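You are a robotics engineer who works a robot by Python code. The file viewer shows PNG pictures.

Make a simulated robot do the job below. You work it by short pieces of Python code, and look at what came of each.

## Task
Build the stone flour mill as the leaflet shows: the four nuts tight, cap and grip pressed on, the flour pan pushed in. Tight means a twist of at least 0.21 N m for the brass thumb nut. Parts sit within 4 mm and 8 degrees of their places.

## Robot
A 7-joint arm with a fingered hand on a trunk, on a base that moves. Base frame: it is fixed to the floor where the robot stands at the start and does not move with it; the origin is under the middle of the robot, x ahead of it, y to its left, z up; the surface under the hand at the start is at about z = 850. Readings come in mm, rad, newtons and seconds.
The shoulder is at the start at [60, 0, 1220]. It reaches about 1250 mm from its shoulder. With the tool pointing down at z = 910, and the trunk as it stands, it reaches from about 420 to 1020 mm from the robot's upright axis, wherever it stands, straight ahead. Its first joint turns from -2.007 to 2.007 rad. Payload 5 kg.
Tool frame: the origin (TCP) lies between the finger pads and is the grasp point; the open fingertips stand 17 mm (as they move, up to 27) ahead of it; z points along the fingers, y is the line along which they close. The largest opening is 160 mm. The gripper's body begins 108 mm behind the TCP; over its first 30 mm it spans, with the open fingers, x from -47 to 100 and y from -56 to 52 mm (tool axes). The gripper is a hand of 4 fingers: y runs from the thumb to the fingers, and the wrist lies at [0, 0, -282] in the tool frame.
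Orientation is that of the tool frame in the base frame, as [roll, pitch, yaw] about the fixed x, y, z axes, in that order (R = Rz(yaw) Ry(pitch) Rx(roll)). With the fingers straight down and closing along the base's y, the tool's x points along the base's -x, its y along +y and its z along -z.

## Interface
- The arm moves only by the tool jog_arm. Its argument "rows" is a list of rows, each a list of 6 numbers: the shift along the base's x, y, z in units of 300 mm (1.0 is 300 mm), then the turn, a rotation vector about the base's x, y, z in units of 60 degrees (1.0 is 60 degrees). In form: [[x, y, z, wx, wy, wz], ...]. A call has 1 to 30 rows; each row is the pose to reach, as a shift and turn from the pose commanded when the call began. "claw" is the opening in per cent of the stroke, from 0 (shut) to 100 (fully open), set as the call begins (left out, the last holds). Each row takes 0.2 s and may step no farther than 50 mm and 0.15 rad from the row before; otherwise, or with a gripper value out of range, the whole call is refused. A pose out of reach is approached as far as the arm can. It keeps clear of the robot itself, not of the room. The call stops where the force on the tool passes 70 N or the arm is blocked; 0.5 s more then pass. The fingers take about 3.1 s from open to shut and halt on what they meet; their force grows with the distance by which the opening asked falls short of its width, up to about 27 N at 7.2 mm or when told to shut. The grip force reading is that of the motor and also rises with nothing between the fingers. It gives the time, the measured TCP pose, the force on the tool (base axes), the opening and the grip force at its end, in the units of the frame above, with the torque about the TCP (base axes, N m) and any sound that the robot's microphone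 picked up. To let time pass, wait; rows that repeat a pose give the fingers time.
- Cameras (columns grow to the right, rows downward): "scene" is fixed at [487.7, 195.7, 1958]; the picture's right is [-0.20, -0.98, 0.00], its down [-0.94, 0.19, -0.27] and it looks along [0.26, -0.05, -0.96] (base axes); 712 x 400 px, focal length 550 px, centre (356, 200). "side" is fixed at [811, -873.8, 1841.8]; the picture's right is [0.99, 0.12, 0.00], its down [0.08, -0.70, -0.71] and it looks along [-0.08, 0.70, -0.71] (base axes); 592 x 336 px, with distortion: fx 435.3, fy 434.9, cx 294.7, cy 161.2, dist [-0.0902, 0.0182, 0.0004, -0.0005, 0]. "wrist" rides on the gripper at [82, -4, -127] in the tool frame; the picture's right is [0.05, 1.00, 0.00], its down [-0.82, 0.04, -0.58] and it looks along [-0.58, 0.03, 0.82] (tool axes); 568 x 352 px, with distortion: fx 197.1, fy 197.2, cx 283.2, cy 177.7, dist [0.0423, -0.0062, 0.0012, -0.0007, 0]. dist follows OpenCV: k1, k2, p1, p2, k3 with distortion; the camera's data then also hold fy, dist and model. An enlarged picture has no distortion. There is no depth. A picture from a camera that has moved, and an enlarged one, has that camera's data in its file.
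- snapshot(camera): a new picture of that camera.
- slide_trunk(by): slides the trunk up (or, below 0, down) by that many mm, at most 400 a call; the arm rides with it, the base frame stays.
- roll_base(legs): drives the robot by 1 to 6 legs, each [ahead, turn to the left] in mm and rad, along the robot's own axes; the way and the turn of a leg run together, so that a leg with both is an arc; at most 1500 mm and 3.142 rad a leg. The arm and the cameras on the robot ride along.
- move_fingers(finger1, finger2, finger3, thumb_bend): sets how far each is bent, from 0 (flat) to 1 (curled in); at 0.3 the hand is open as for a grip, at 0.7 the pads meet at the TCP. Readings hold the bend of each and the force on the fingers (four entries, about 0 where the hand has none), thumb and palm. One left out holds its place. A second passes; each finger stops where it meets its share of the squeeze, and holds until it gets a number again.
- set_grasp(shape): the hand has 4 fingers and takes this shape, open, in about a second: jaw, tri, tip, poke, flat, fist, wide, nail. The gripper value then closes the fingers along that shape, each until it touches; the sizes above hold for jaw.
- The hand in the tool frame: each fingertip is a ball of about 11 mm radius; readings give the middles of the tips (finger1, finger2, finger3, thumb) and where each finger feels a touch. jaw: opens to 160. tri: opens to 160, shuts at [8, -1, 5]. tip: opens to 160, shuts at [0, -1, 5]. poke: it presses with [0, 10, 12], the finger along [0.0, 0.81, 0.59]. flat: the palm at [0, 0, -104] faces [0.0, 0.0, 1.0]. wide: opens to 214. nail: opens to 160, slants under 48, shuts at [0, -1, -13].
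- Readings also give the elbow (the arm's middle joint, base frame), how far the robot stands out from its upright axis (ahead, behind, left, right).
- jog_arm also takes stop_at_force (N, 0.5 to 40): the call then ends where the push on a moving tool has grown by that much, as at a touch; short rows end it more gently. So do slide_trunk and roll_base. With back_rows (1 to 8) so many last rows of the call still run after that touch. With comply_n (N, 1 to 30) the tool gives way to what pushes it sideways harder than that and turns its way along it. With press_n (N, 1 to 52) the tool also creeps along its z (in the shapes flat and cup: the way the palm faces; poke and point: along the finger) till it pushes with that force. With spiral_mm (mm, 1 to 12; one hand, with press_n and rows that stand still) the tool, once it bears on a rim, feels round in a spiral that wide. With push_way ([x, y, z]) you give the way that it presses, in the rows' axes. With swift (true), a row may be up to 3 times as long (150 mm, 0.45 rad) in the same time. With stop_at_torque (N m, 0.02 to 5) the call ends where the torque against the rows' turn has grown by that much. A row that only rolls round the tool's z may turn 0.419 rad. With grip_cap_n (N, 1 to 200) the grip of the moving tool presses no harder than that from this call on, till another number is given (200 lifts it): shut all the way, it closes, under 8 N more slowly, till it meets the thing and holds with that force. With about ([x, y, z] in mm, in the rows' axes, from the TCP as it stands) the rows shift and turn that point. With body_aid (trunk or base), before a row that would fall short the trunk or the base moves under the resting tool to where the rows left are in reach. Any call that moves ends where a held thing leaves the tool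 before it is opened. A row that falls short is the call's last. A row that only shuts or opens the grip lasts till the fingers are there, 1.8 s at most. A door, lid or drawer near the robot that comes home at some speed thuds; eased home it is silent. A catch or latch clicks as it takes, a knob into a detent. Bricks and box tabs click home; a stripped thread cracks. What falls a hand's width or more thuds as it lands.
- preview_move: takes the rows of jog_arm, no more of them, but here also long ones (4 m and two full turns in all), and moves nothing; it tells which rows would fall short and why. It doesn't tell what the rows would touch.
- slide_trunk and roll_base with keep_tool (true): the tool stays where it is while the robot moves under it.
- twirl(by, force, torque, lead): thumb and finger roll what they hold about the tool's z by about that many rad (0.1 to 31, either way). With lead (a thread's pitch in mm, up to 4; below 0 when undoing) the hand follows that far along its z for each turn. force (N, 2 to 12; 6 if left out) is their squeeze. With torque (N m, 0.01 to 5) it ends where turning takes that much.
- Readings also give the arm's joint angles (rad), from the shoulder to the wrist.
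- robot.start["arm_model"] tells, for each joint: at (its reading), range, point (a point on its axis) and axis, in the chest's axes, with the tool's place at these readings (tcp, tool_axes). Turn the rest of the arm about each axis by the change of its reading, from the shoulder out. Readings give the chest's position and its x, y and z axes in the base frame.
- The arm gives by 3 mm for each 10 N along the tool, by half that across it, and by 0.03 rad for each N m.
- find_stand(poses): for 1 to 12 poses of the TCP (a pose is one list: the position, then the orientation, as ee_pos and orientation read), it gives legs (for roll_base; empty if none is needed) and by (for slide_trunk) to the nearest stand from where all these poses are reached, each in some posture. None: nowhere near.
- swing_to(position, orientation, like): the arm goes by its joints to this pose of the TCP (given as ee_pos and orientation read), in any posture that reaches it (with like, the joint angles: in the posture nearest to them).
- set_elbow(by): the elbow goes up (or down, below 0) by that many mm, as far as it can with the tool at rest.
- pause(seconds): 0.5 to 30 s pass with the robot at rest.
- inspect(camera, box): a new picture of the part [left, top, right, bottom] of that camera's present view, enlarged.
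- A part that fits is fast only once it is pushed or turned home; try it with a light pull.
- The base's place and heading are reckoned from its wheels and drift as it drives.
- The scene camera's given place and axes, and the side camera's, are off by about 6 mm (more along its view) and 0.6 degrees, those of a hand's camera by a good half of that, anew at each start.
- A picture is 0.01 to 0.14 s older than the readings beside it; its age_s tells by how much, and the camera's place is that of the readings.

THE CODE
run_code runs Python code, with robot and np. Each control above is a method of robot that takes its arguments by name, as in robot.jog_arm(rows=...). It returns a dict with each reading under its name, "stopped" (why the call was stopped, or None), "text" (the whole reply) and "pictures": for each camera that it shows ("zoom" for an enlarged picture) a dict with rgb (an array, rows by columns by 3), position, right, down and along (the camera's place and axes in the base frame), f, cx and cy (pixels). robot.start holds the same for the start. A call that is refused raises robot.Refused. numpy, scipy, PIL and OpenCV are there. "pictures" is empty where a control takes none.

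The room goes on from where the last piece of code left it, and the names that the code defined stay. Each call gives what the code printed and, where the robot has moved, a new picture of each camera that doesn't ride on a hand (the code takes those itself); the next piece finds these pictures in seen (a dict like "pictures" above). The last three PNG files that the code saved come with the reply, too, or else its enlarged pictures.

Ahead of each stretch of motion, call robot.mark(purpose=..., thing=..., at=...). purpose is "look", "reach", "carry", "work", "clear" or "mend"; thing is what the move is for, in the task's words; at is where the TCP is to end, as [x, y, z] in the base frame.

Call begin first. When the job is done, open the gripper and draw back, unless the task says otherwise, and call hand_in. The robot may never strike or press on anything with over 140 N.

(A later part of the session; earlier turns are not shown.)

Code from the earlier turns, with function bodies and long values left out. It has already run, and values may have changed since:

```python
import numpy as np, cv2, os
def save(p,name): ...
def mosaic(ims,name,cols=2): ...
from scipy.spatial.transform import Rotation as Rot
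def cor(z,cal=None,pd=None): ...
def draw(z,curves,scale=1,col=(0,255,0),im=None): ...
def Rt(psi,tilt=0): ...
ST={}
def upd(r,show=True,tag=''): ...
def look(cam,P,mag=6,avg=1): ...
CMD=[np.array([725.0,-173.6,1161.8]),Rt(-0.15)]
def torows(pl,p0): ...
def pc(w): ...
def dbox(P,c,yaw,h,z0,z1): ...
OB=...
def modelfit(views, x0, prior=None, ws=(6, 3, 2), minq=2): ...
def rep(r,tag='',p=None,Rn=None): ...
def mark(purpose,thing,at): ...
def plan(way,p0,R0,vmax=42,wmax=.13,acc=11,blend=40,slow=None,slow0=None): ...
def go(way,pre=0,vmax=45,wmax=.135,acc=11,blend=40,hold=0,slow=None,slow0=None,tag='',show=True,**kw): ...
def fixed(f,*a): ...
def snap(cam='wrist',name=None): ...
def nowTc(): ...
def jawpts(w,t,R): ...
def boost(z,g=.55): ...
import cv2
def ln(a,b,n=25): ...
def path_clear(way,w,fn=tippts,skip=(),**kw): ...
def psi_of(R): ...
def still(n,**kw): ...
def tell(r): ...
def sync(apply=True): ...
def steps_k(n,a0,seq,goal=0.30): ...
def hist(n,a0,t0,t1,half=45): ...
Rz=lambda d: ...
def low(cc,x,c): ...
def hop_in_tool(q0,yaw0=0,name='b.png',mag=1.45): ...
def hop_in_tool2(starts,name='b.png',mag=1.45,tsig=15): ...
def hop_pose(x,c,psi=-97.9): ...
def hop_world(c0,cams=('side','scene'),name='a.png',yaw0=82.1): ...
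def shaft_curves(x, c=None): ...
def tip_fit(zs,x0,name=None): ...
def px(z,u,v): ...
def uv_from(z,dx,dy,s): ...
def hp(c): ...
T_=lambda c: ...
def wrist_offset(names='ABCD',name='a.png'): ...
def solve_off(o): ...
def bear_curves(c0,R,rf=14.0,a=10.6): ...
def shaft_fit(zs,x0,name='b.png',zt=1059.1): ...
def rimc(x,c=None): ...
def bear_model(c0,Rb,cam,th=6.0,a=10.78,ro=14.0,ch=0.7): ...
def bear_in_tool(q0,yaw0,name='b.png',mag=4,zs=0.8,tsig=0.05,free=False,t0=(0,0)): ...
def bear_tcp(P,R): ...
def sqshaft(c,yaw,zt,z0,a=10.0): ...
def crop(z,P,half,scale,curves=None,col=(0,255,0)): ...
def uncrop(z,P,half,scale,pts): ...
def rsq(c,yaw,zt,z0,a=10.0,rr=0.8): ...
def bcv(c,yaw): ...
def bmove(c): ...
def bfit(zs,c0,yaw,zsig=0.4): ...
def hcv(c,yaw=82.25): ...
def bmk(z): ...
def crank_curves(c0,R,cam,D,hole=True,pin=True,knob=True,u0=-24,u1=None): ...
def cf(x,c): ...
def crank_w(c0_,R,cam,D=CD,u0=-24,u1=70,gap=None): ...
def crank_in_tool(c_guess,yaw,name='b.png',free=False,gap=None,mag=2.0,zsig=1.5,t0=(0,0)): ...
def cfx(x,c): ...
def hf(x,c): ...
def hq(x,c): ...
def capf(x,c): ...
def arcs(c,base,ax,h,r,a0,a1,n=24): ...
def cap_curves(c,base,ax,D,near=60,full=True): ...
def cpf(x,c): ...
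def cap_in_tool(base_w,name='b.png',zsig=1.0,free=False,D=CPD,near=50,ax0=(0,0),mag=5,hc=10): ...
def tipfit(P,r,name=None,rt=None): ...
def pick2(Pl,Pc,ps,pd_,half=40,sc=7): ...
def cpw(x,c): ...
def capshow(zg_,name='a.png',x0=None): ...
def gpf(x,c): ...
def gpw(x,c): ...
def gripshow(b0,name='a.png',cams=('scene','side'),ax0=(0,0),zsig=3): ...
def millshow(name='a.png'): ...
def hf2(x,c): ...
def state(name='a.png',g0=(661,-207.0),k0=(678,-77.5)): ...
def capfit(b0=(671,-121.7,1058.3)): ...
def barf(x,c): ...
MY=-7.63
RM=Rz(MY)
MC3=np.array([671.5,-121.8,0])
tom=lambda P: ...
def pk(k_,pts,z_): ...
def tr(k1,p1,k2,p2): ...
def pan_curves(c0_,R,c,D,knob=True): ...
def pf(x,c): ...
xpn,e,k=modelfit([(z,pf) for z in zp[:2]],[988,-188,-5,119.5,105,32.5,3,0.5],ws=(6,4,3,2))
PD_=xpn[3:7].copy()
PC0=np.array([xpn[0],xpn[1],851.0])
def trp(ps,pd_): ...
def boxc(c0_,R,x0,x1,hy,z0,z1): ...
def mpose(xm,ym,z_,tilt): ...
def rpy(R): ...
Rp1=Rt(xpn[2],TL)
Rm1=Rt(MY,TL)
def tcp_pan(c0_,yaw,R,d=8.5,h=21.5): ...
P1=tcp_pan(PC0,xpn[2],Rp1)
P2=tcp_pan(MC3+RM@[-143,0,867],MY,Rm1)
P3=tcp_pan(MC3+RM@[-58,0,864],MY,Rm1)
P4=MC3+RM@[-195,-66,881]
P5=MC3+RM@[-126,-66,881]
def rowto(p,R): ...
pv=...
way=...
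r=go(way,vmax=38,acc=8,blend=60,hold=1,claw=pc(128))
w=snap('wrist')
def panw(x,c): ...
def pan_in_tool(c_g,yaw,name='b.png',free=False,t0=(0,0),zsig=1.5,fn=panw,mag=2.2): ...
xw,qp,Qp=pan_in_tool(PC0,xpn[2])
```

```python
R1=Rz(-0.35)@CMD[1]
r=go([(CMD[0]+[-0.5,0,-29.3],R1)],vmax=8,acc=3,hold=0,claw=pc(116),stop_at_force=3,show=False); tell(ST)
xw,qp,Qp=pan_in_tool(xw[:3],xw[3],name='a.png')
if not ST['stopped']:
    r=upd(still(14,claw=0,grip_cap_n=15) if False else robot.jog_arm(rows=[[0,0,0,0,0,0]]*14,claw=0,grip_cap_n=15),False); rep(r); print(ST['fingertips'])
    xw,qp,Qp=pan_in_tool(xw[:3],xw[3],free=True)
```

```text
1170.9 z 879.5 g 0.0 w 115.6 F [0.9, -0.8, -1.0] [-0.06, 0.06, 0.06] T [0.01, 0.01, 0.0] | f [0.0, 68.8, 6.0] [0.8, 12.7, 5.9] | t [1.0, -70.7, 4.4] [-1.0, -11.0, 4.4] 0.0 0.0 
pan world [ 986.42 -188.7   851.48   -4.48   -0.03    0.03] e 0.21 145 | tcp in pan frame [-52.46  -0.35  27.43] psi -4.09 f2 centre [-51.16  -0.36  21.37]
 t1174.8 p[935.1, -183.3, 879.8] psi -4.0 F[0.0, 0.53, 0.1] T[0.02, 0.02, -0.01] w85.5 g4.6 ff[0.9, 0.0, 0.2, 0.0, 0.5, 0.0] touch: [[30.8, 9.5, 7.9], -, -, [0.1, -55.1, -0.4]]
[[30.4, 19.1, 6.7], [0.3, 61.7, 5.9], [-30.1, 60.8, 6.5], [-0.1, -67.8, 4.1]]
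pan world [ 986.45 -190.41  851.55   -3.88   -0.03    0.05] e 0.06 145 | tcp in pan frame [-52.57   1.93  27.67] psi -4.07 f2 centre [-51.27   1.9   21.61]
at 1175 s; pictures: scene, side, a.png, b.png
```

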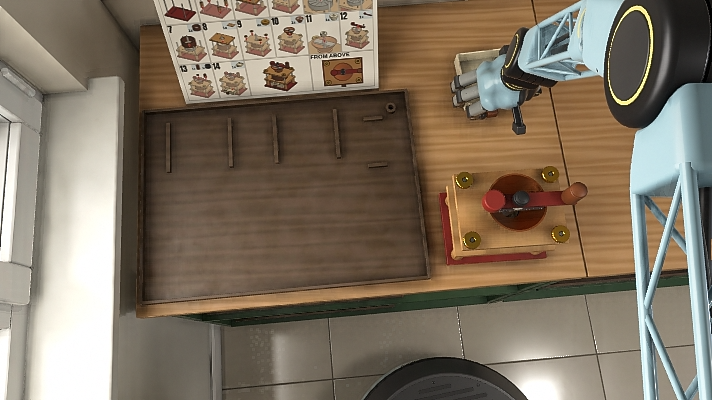

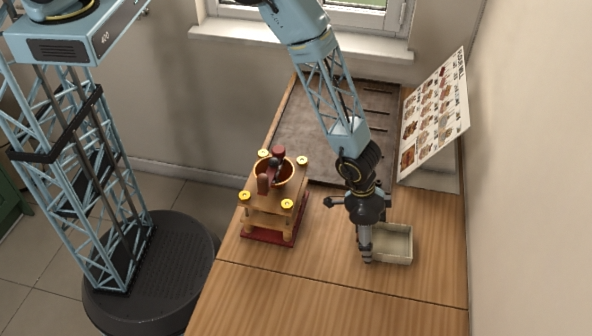

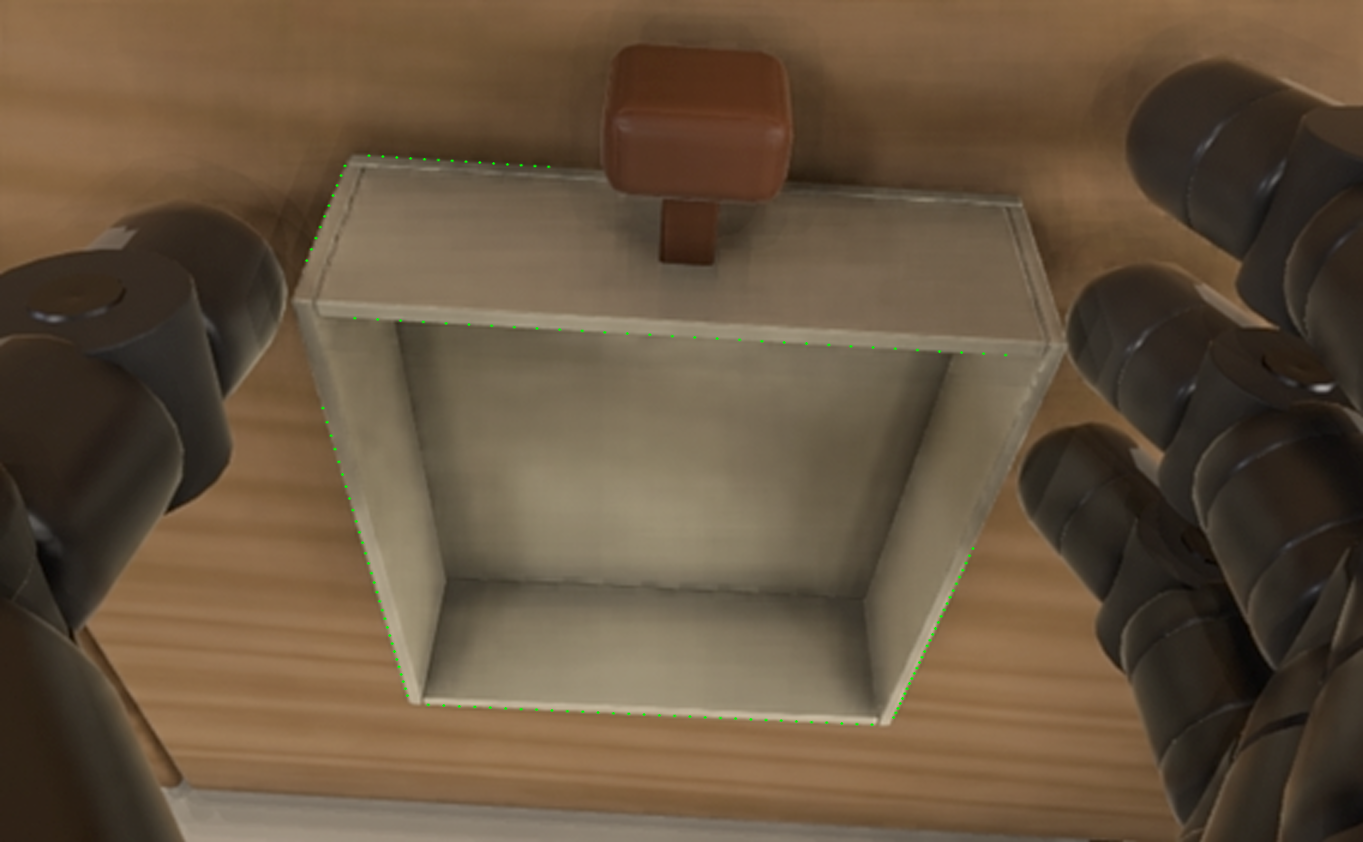

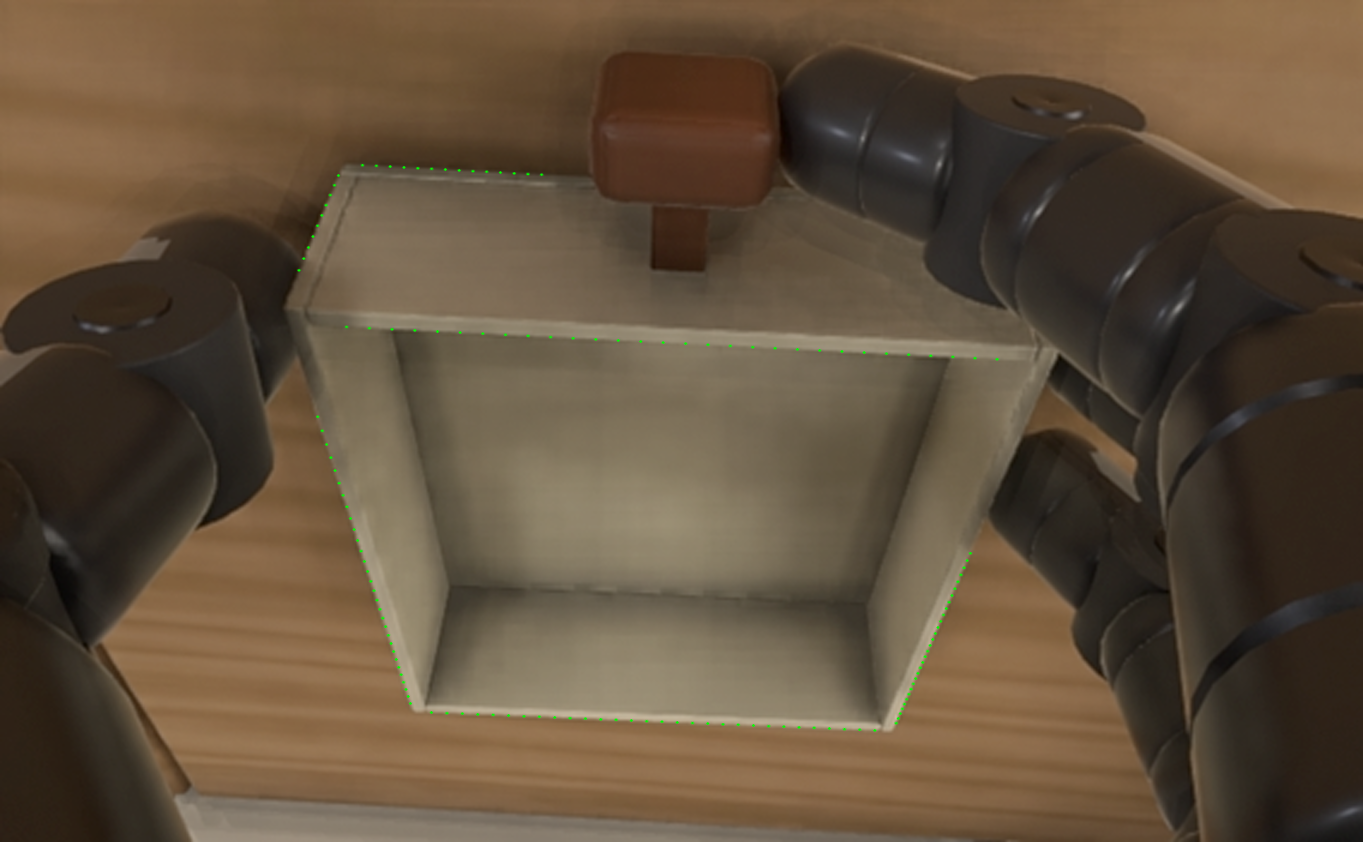

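```python
r=upd(robot.jog_arm(rows=[[0,0,0,0,0,0]]*7),False); rep(r); print(ST['fingertips'])
xw,qp,Qp=pan_in_tool(xw[:3],xw[3],free=True)
```

```text
t1176.4 p[935.1, -183.5, 879.9] psi -4.1 F[-0.12, -0.59, 0.29] T[0.07, -0.03, -0.04] w83.4 g14.8 ff[5.9, 5.6, 6.4, 0.1, 18.6, 0.0] touch: [[29.8, 11.8, 6.0], [-0.1, 51.6, 6.0], [-29.5, 52.0, 6.3], [0.2, -54.7, 1.8]]
[[29.8, 19.1, 6.1], [-0.3, 60.5, 5.4], [-30.1, 59.2, 5.5], [-0.6, -64.3, 3.9]]
pan world [ 986.44 -189.4   851.76   -3.85   -0.19    0.05] e 0.20 145 | tcp in pan frame [-52.55   0.63  27.59] psi -4.16 f2 centre [-51.24   0.63  21.53]
at 1176 s; pictures: scene, side, b.png
```

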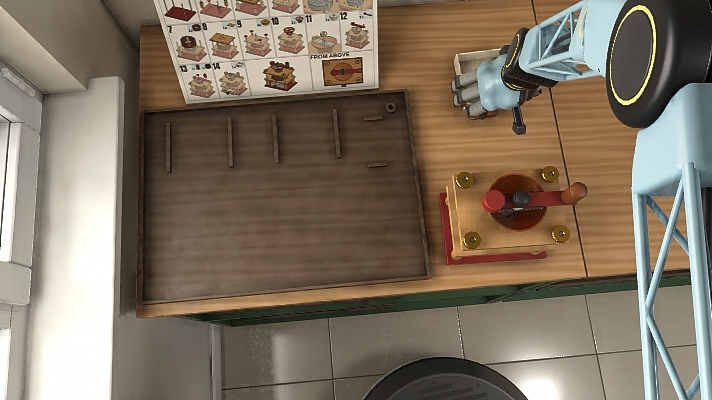

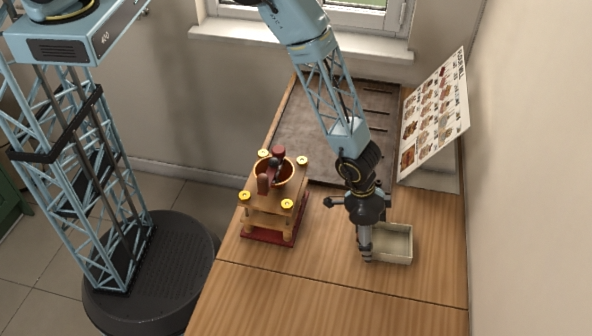

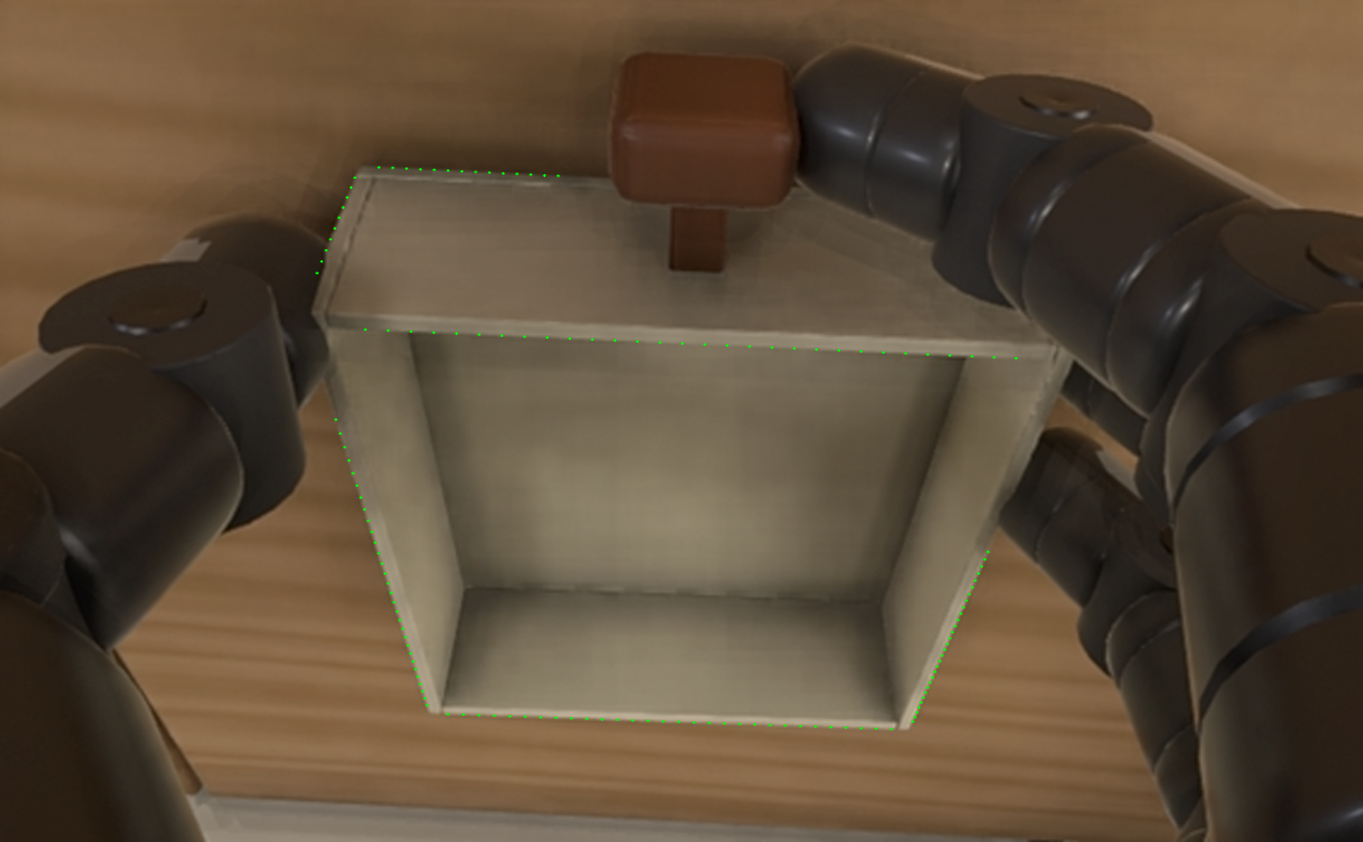

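```python
mark('carry','flour pan',P3)
r=go([(CMD[0]+[0,0,18],CMD[1].copy()),(CMD[0]+[-3,-14,45],CMD[1].copy())],vmax=12,acc=4,blend=15,hold=2); print(ST['fingertips'])
t_,R_=nowTc()
xw,qp,Qp=pan_in_tool(t_+R_@qp,xw[3],free=True,zsig=0.8)
def pan_pts():
    o=[[x,y,z] for x in np.linspace(-60,60,9) for y in np.linspace(-53,53,9) for z in(0,16,33.5) if abs(x)==60 or abs(y)==53 or z==0]
    return np.array(o+[[-87,y,z] for y in(-11,11) for z in(7,27)],float)
def pan_clear(way,**kw):
    pl=plan(way,CMD[0],CMD[1],**kw); best={}
    for p,wv in pl:
        R=Rot.from_rotvec(wv).as_matrix()@CMD[1]; W=p+(qp+pan_pts()@Qp.T)@R.T
        for k_,f in OB.items():
            if k_=='pan': continue
            d=float(np.min(f(W)))
            if d<40 and d<best.get(k_,(99,))[0]: best[k_]=(round(d,1),np.round(p).tolist())
    print(len(pl),best)
OB.pop('pan',None)
Rin=RM@Qp.T          # tool orientation that makes the pan level and square to the mill
print('Rin vs Rm1',np.degrees(Rot.from_matrix(Rin@Rm1.T).as_rotvec()))
Rin=Rz(-0.35)@Rin
def tcp_m(xm,ym,zb): return MC3+RM@[xm,ym,zb]-Rin@qp
Ph=tcp_m(-146,0,873)
way=[(np.array([870.,-350,950]),Rin),(np.array([690.,-385,950]),Rin),(np.array([462.,-345,940]),Rin),(Ph+[-12,-50,18],Rin),(Ph,Rin)]
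print(Ph); kw=dict(vmax=40,acc=6,blend=[70,90,90,35])
pan_clear(way,**kw); path_clear(way,103,jawpts,**kw)
pl=plan(way,CMD[0],CMD[1],**kw); print(robot.preview_move(rows=torows(pl,CMD[0]))['text'][:200])
```

```text
t1178.1 p[932.1, -198.7, 923.4] psi -4.0 F[-0.06, -0.17, -2.01] T[-0.01, 0.1, 0.02] w83.4 g14.9 ff[6.6, 5.5, 6.5, 0.0, 18.5, 0.0] err[ 0.1 -0.7 -0.9] [-0.26 -0.01  0.77] touch: [[29.8, 11.0, 6.4], [0.3, 52.6, 5.5], [-29.9, 52.2, 6.2], [-0.1, -53.7, 2.1]]
[[29.8, 19.1, 6.1], [-0.3, 60.5, 5.4], [-30.1, 59.2, 5.5], [-0.6, -64.3, 3.9]]
pan world [ 979.69 -203.46  895.14   -3.86   -0.34    1.48] e 0.23 127 | tcp in pan frame [-49.09   0.55  27.19] psi -4.08 f2 centre [-47.65   0.56  21.16]
Rin vs Rm1 [-0.07 -1.43 -0.22]
[478.25 -95.05 900.19]
25 {'lower': (11.8, [464.0, -230.0, 927.0]), 'spD': (14.3, [464.0, -230.0, 927.0]), 'rodD': (22.6, [464.0, -230.0, 927.0]), 'base': (14.7, [478.0, -95.0, 900.0]), 'stone': (27.9, [467.0, -159.0, 919.0]), 'spA': (27.2, [478.0, -95.0, 900.0]), 'rodA': (35.4, [478.0, -95.0, 900.0])}
25 {}
every row is in reach
fingertips at the last pose, as now bent (base frame): [[453.0, -73.0, 887.0], [488.0, -36.0, 894.0], [516.0, -40.0, 901.0], [470.0, -159.0, 896.0]]
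at 1178 s; pictures: scene, side, b.png
```

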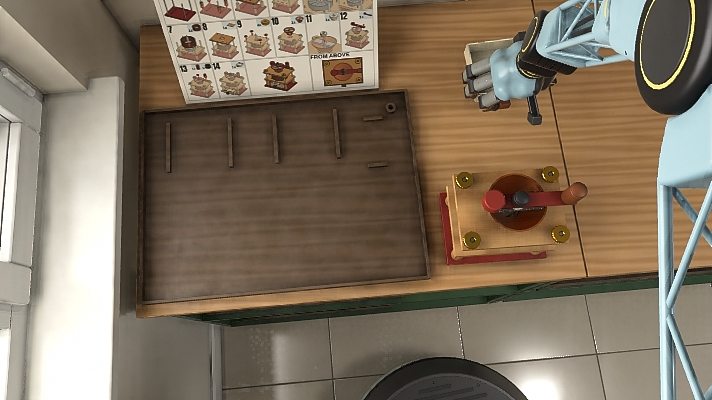

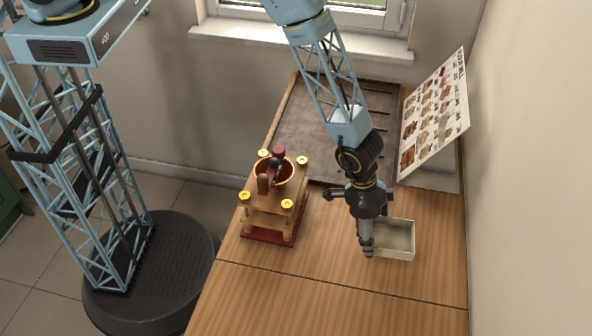

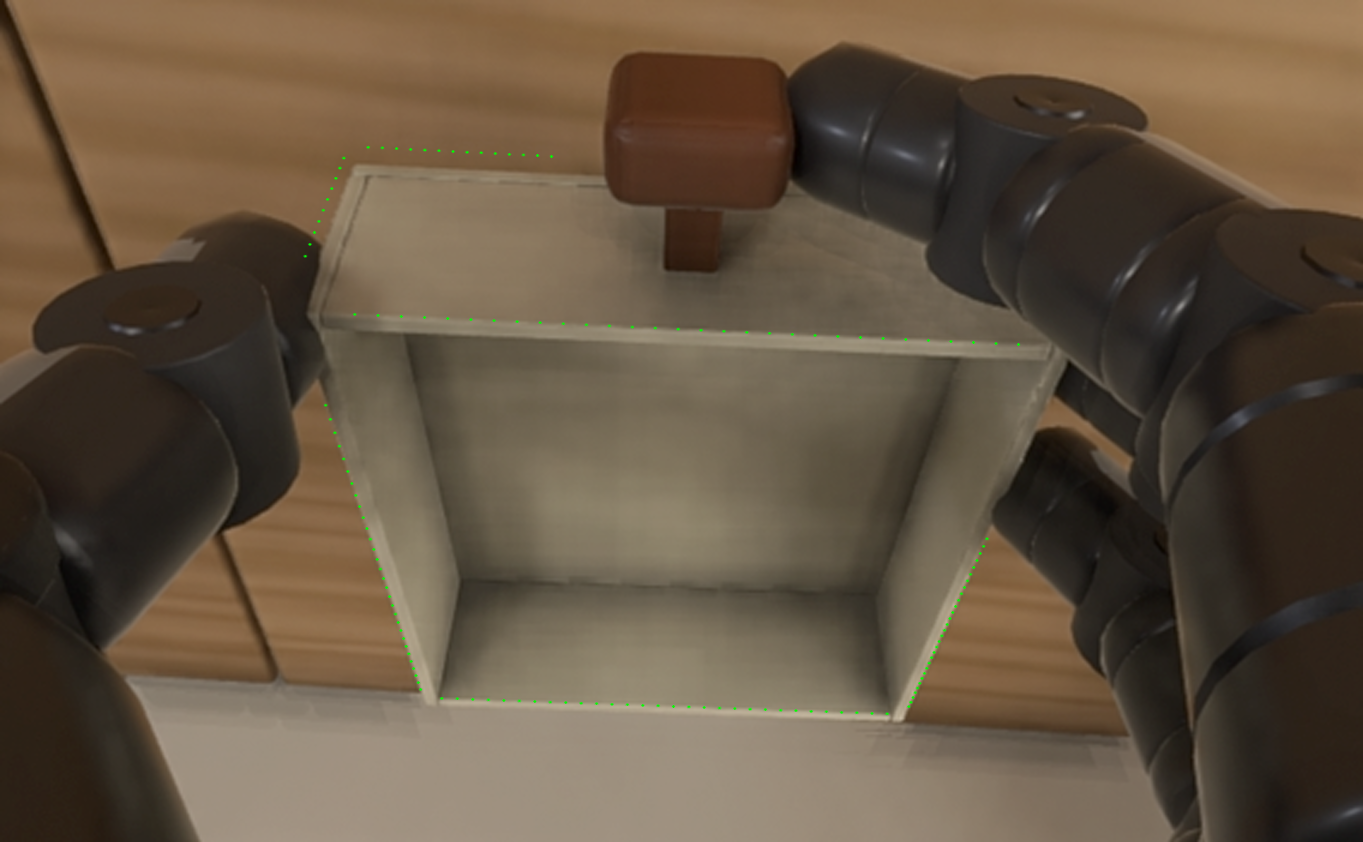

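```python
def panw(x,c):
    R=Rz(x[3])@Rot.from_euler('xy',x[4:6],degrees=True).as_matrix(); c0_=np.array(x[:3]); L,W,H,t=PD_
    T=lambda P: c0_+np.atleast_2d(P)@R.T
    o=[T(ln([-L/2+25,-W/2,H],[L/2-4,-W/2,H],30)),T(ln([-L/2+50,W/2,H],[L/2-4,W/2,H],24))]
    o+=[T(ln([L/2,-W/2+4,H],[L/2,W/2-4,H],24)),T(ln([L/2-t,-W/2+6,H],[L/2-t,W/2-6,H],24)),T(ln([-L/2+t,-W/2+8,H],[-L/2+t,W/2-8,H],30)),T(ln([-L/2,-W/2+8,H],[-L/2,W/2-12,H],30))]
    o+=[T(ln([-L/2,-W/2+3,0],[-L/2,-22,0],20)),T(ln([-L/2,-W/2,2],[-L/2,-W/2,H-16],12))]
    return o
def pan_in_tool(c_g,yaw,name='b.png',t0=(0,0),zsig=1.0,mag=2.2,tsig=2):
    t,R=nowTc(); z=boost(look('wrist',np.array(c_g)+Rz(yaw)@[-25,0,20],mag,avg=4),0.8)
    x,e,k=modelfit([(z,panw)],[*c_g,yaw,*t0],lambda y:np.r_[(y[2]-c_g[2])/zsig,(y[4:6]-np.array(t0))/tsig],ws=(3,2.5,2,2))
    Rw=Rz(x[3])@Rot.from_euler('xy',x[4:6],degrees=True).as_matrix()
    print('pan world',np.round(x,2),'e %.2f'%e,k,'| tcp in pan frame',np.round(Rw.T@(t-x[:3]),2),'psi',round(psi_of(R),2))
    if name: save(draw(z,panw(x,cor(z)),scale=2.4),name)
    return x,R.T@(x[:3]-t),R.T@Rw
t_,R_=nowTc(); Rw=Rz(-3.86)@Rot.from_euler('xy',[-0.2,1.3],degrees=True).as_matrix()
xw,qp,Qp=pan_in_tool(t_-Rw@[-52.55,0.63,27.59],-3.86,t0=(-0.2,1.3))
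zsd=boost(look('side',xw[:3]+[0,0,15],6,avg=4),0.8)
def pans(x,c):
    R=Rz(x[3])@Rot.from_euler('xy',x[4:6],degrees=True).as_matrix(); c0_=np.array(x[:3]); L,W,H,t=PD_; T=lambda P: c0_+np.atleast_2d(P)@R.T
    return [T(ln([-25,s*(W/2-i),H],[L/2-4,s*(W/2-i),H],24)) for s in(-1,1) for i in(0,t)]+[T(ln([L/2-i,-W/2+5,H],[L/2-i,W/2-5,H],24)) for i in(0,t)]+[T(ln([-25,-W/2,0],[L/2-4,-W/2,0],24))]
save(draw(zsd,pans(xw,0),scale=2),'a.png')
```

```text
pan world [ 983.18 -203.64  894.82   -3.9    -0.56    1.27] e 0.25 181 | tcp in pan frame [-52.5    0.36  27.61] psi -4.08
at 1178 s; pictures: b.png, a.png
```

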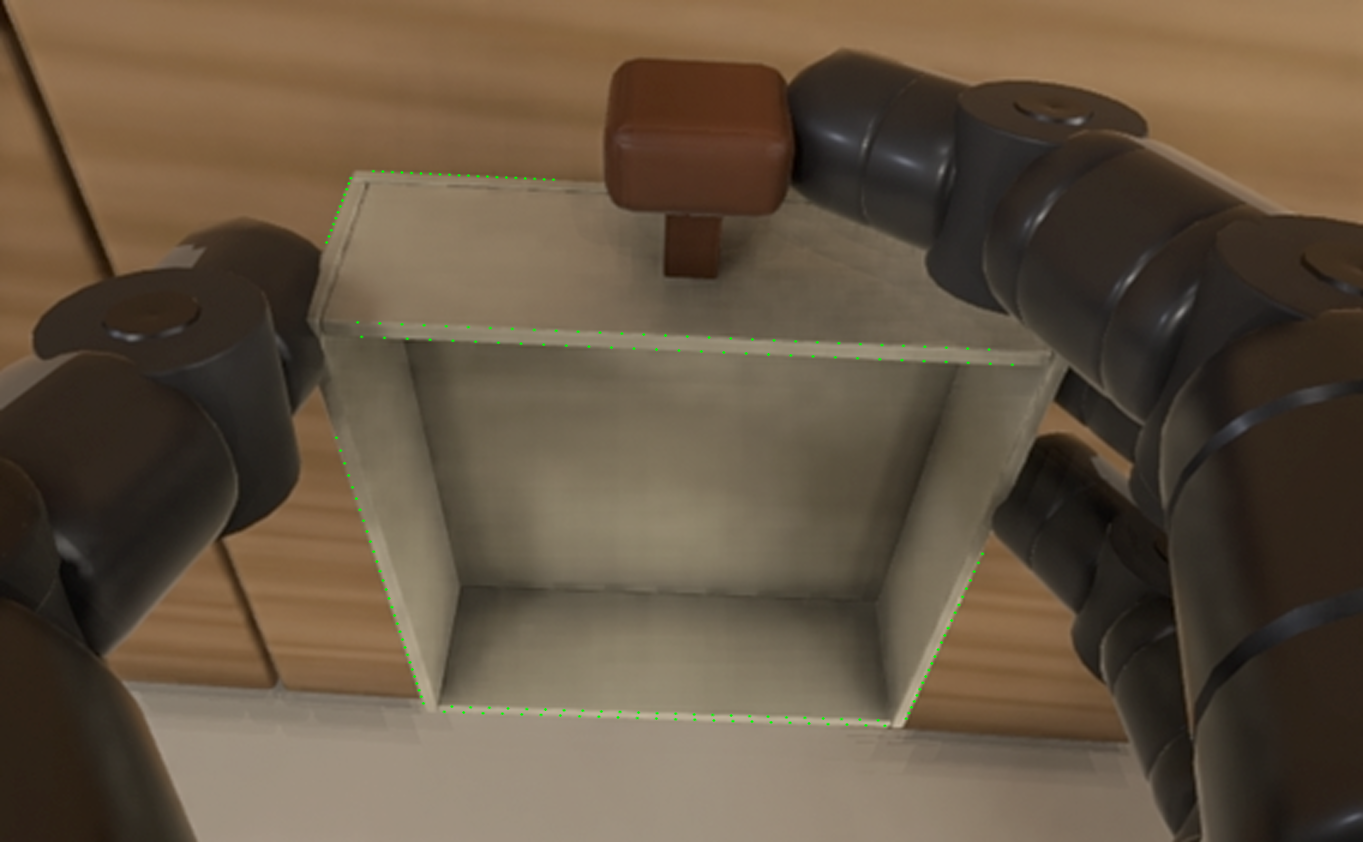

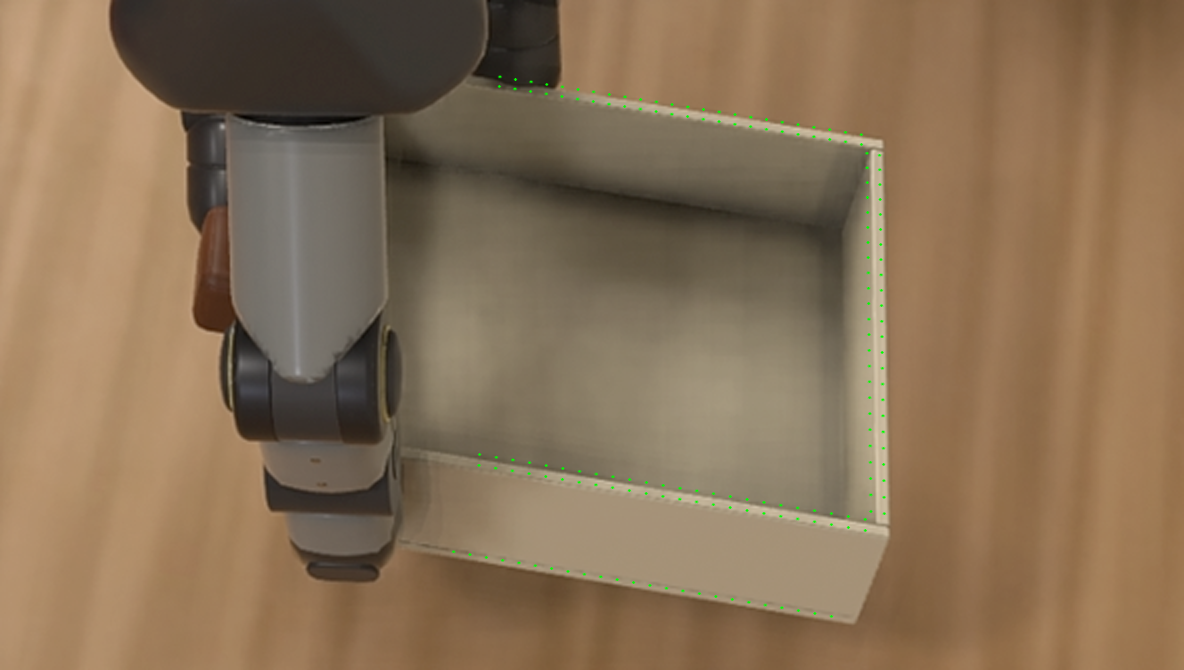

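```python
Rin=Rz(-0.4)@RM@Qp.T
Ph=tcp_m(-147,0,873)
way=[(np.array([870.,-350,945]),Rin),(tcp_m(90,-255,915),Rin),(tcp_m(-172,-245,905),Rin),(tcp_m(-165,-40,880),Rin),(Ph,Rin)]
print(np.round([w_[0] for w_ in way])); kw=dict(vmax=38,acc=6,blend=[70,90,80,30])
pan_clear(way,**kw); path_clear(way,103,jawpts,**kw)
pl=plan(way,CMD[0],CMD[1],**kw); print(robot.preview_move(rows=torows(pl,CMD[0]))['text'][:100])
```

```text
[[ 870. -350.  945.]
 [ 675. -379.  943.]
 [ 417. -334.  933.]
 [ 451. -132.  908.]
 [ 474.  -95.  901.]]
27 {'lower': (19.9, [474.0, -95.0, 901.0]), 'base': (15.5, [474.0, -95.0, 901.0]), 'spD': (27.1, [470.0, -100.0, 902.0]), 'rodD': (35.6, [470.0, -100.0, 902.0]), 'stone': (33.6, [474.0, -95.0, 901.0]), 'spA': (28.0, [474.0, -95.0, 901.0]), 'rodA': (36.2, [474.0, -95.0, 901.0])}
27 {}
every row is in reach
fingertips at the last pose, as now bent (base frame): [[449.0, -72.0, 888.0],
at 1178 s; pictures: scene, side
```

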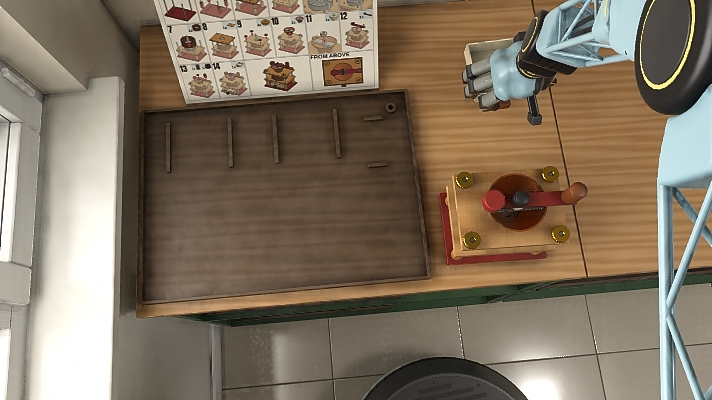

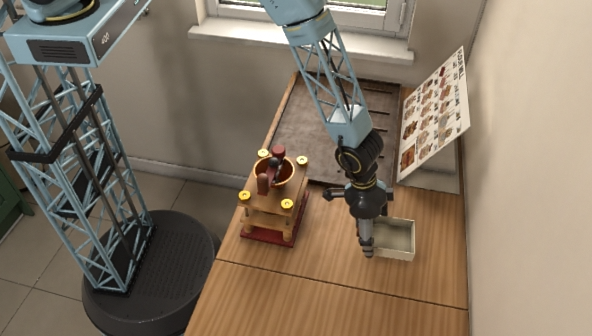

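```python
r=go(way,hold=2,**kw); print(ST['fingertips'],ST['elbow'],ST['joint angles'])
t_,R_=nowTc(); Rw=R_@Qp; e_=Rot.from_matrix(Rw).as_euler('xyz',degrees=True); print(e_)
xw,qp1,Qp1=pan_in_tool(t_+R_@qp,e_[2],t0=(e_[0],e_[1]))
print('pan in mill',np.round(tom(xw[:3]),2),xw[3]-MY)
w=snap('wrist'); zw=boost(look('wrist',MC3+RM@[-50,0,875],2.2,avg=4),0.55)
zsd=boost(look('side',xw[:3]+[20,0,15],5,avg=4),0.8); zsc=boost(look('scene',xw[:3]+[30,0,15],4,avg=4),0.8)
def rails():
    o=[]
    for s in(-1,1): o+=[ln(MC3+RM@[-42,s*y,z_],MC3+RM@[42,s*y,z_],30) for y,z_ in((54.3,864),(54.3,870),(60.3,870))]+[ln(MC3+RM@[-42,s*54.3,864],MC3+RM@[-42,s*60.3,864],6)]
    o+=[ln(MC3+RM@[61,-40,z_],MC3+RM@[61,40,z_],30) for z_ in(864,872)]+[ln(MC3+RM@[-74,-99,864],MC3+RM@[-74,99,864],60)]
    return o
mosaic([draw(zw,rails(),scale=1.7),cv2.resize(boost(w,0.7)['rgb'],(966,598)),draw(zsd,pans(xw,0),scale=1.6),draw(zsc,pans(xw,0),scale=1.35)],'a.png')
```

```text
t1184.0 p[473.6, -94.1, 900.9] psi -7.5 F[-0.07, 0.4, -2.32] T[0.0, 0.1, -0.02] w83.1 g14.7 ff[5.9, 5.2, 6.1, 0.0, 17.2, 0.0] err[-0.3  0.5  0.3] [-0.08  0.    0.68] touch: [[29.8, 10.6, 6.2], [0.3, 51.7, 6.2], [-29.8, 52.3, 5.9], [0.3, -54.1, 1.4]]
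[[29.6, 18.8, 7.3], [-0.3, 60.5, 5.4], [-30.1, 59.2, 5.5], [0.5, -63.8, 3.7]] [520.0, -356.0, 1534.5] [0.819, 1.422, 0.316, 2.438, 0.213, -0.909, -2.388]
[-0.12 -0.09 -7.37]
pan world [ 525.49 -102.41  873.74   -7.3    -0.17   -0.58] e 0.23 172 | tcp in pan frame [-52.41   0.58  27.95] psi -7.55
pan in mill [-147.29   -0.16  873.74] 0.3270530804179792
at 1184 s; pictures: scene, side, b.png, a.png
```

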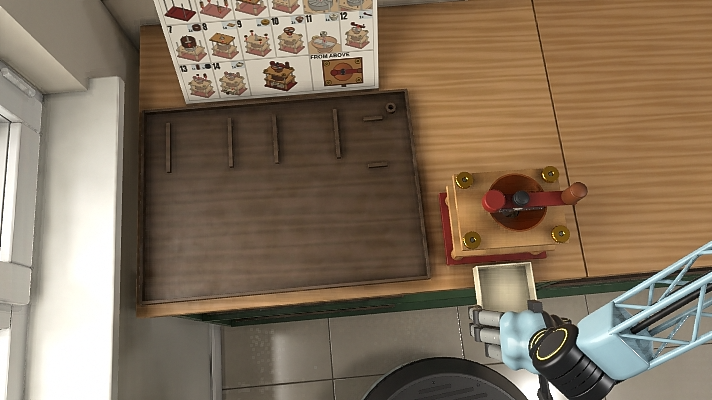

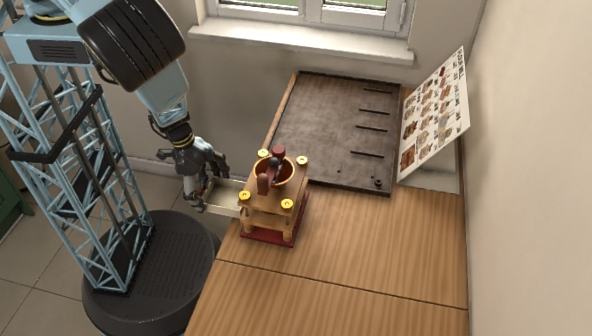

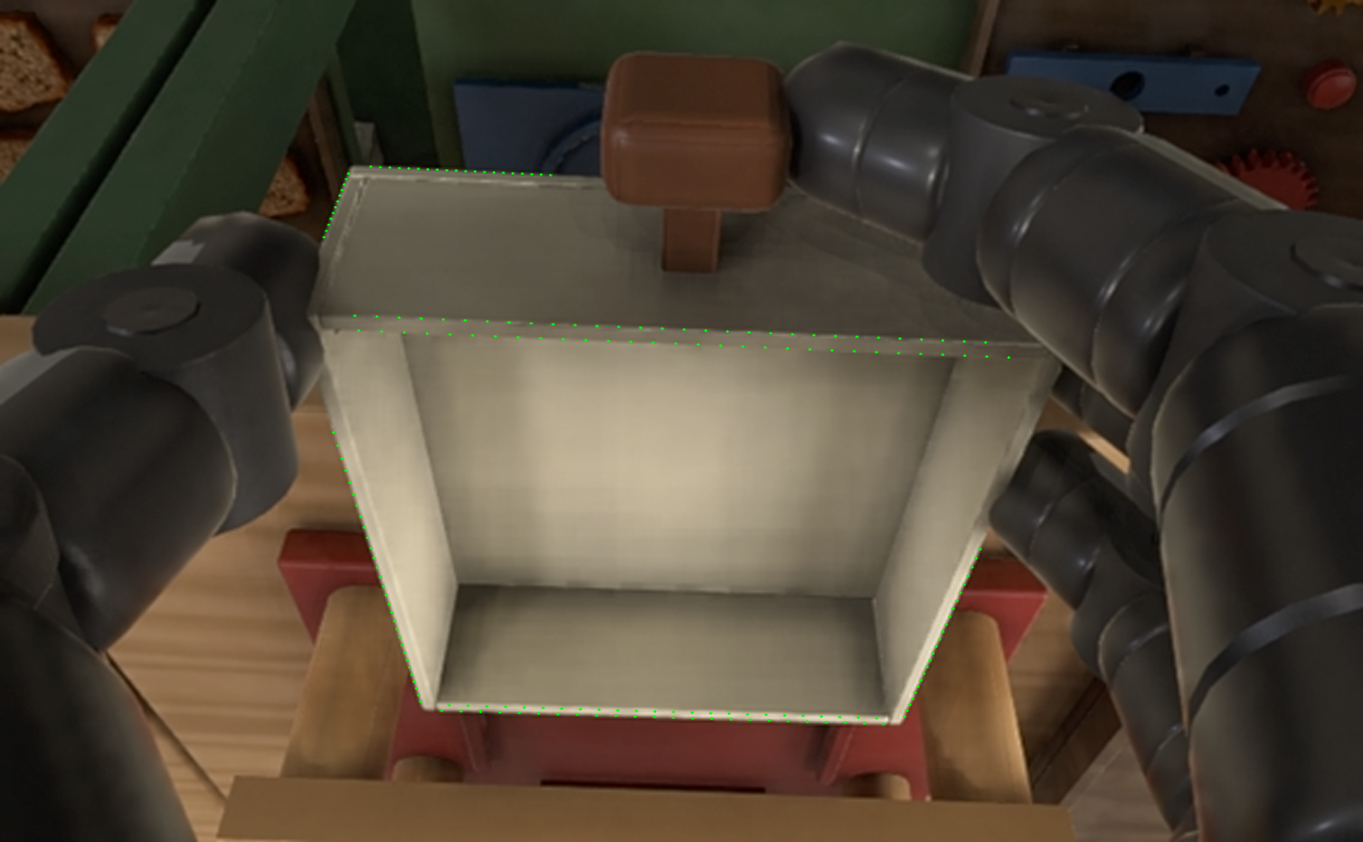

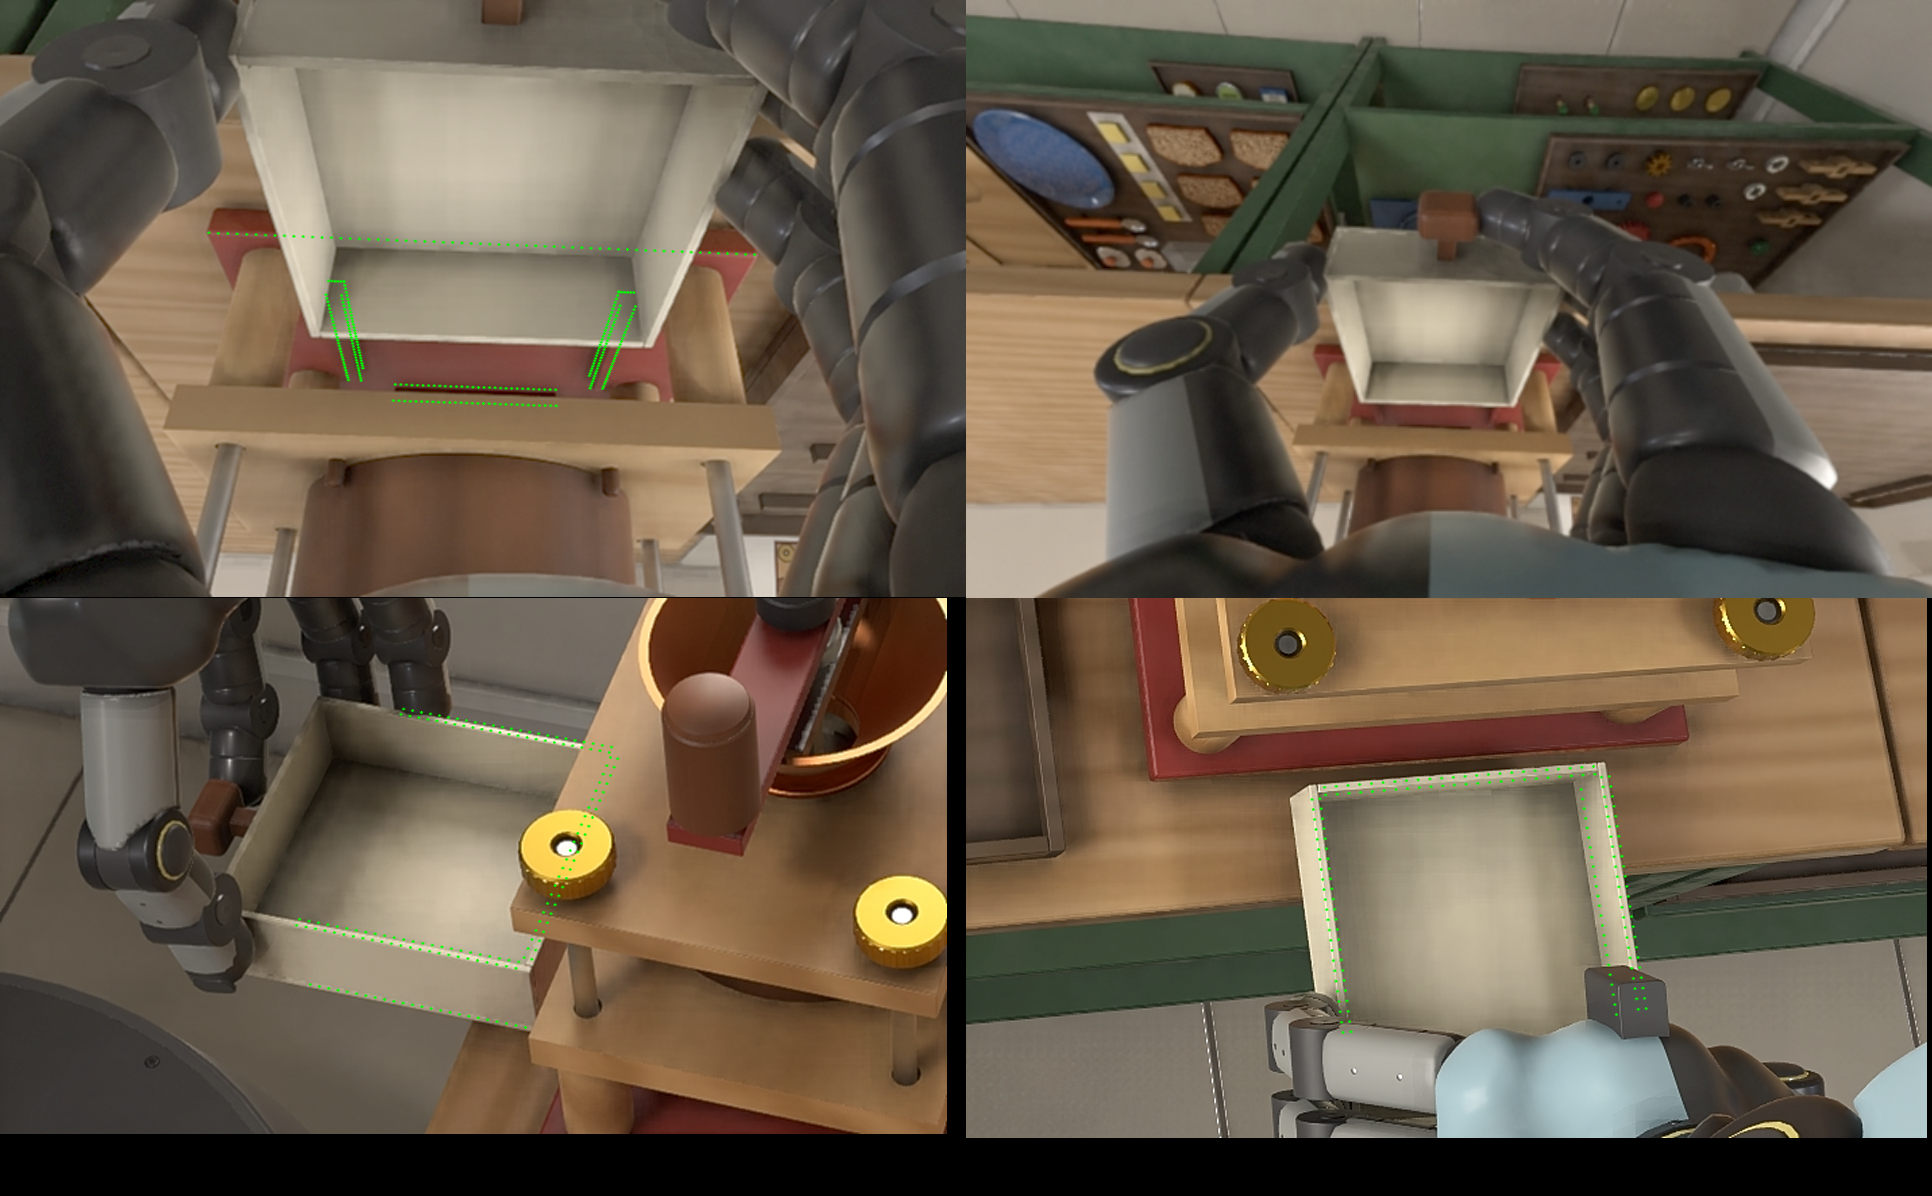

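```python
def panf(x,c,xr=(-20,56)):
    R=Rz(x[3])@Rot.from_euler('xy',x[4:6],degrees=True).as_matrix(); c0_=np.array(x[:3]); L,W,H,t=PD_; T=lambda P: c0_+np.atleast_2d(P)@R.T
    if c['cam']=='scene':
        return [T(ln([xr[0],s*(W/2-i),H],[xr[1],s*(W/2-i),H],24)) for s in(-1,1) for i in(0,t)]+([T(ln([L/2-i,-W/2+5,H],[L/2-i,W/2-5,H],24)) for i in(0,t)] if xr[1]>50 else [])+[T(ln([xr[0],W/2,0],[xr[1],W/2,0],24))]
    return [T(ln([-50,s*(W/2-i),H],[min(xr[1],40),s*(W/2-i),H],24)) for s in(-1,1) for i in(0,t)]+[T(ln([-L/2+i,-W/2+5,H],[-L/2+i,W/2-5,H],24)) for i in(0,t)]+[T(ln([-40,-W/2,0],[xr[1],-W/2,0],24))]
xf,e,k=modelfit([(zsc,panf),(zsd,panf)],xw+[0,0.7,0,0,0,0],lambda y:(y[4:6]-xw[4:6])/1.0,ws=(3,2.5,2)); print(np.round(xf,2),e,k,'mill',np.round(tom(xf[:3]),2),xf[3]-MY)
def millw(x,c):
    R=Rz(x[3]); T=lambda P: np.array(x[:3])+np.atleast_2d(P)@R.T
    return [T(ln([-69.6,-90,z_],[-69.6,90,z_],40)) for z_ in(917.3,929.2)]+[T(ln([-69.6,s*95,918.5],[-69.6,s*95,928],10)) for s in(-1,1)]+[T(ln([-74,s*99,853],[-74,s*99,862],8)) for s in(-1,1)]+[T(ln([-72,s*99,864],[-55,s*99,864],10)) for s in(-1,1)]+[T(ln([-74,s*97,864],[-74,s*80,864],10)) for s in(-1,1)]
xm_,e,k=modelfit([(zw,millw)],[671.5,-121.8,0,MY],lambda y:[y[2]/1.5,(y[3]-MY)/0.5],ws=(5,3,2)); print('mill in wrist frame',np.round(xm_,2),e,k)
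print('pan rel. mill (wrist)',np.round(Rz(xm_[3]).T@(xw[:3]-xm_[:3]),2),xw[3]-xm_[3])
def basef(x,c):
    R=Rz(x[2]); T=lambda P: np.array([x[0],x[1],0])+np.atleast_2d(P)@R.T
    return [T(ln([-74,-95,851.5],[-74,95,851.5],40)),T(ln([-72,99,851.5],[-20,99,851.5],20)),T(ln([-73,-99,863.5],[-63,-99,863.5],10))]
xbs,e,k=modelfit([(zsc,basef)],[671.5,-121.8,MY],ws=(4,3,2)); print('base in scene',np.round(xbs,2),e,k,np.round(tom([xbs[0],xbs[1],0]),2))
mosaic([draw(zw,millw(xm_,0),scale=1.7),draw(zsc,panf(xf,cor(zsc))+basef(xbs,0),scale=1.35),draw(zsd,panf(xf,cor(zsd)),scale=1.6)],'a.png')
```

```text
[ 526.46 -102.36  872.56   -7.27    0.01   -0.08] 0.2811001427529189 317 mill [-146.34    0.01  872.56] 0.36422442260791765
mill in wrist frame [ 670.25 -122.22    0.31   -7.9 ] 0.334230483940673 112
pan rel. mill (wrist) [-146.11   -0.26  873.43] 0.5946221262957438
base in scene [ 672.29 -123.2    -7.75] 0.2617914041770943 65 [ 0.97 -1.28  0.  ]
at 1184 s; pictures: a.png
```

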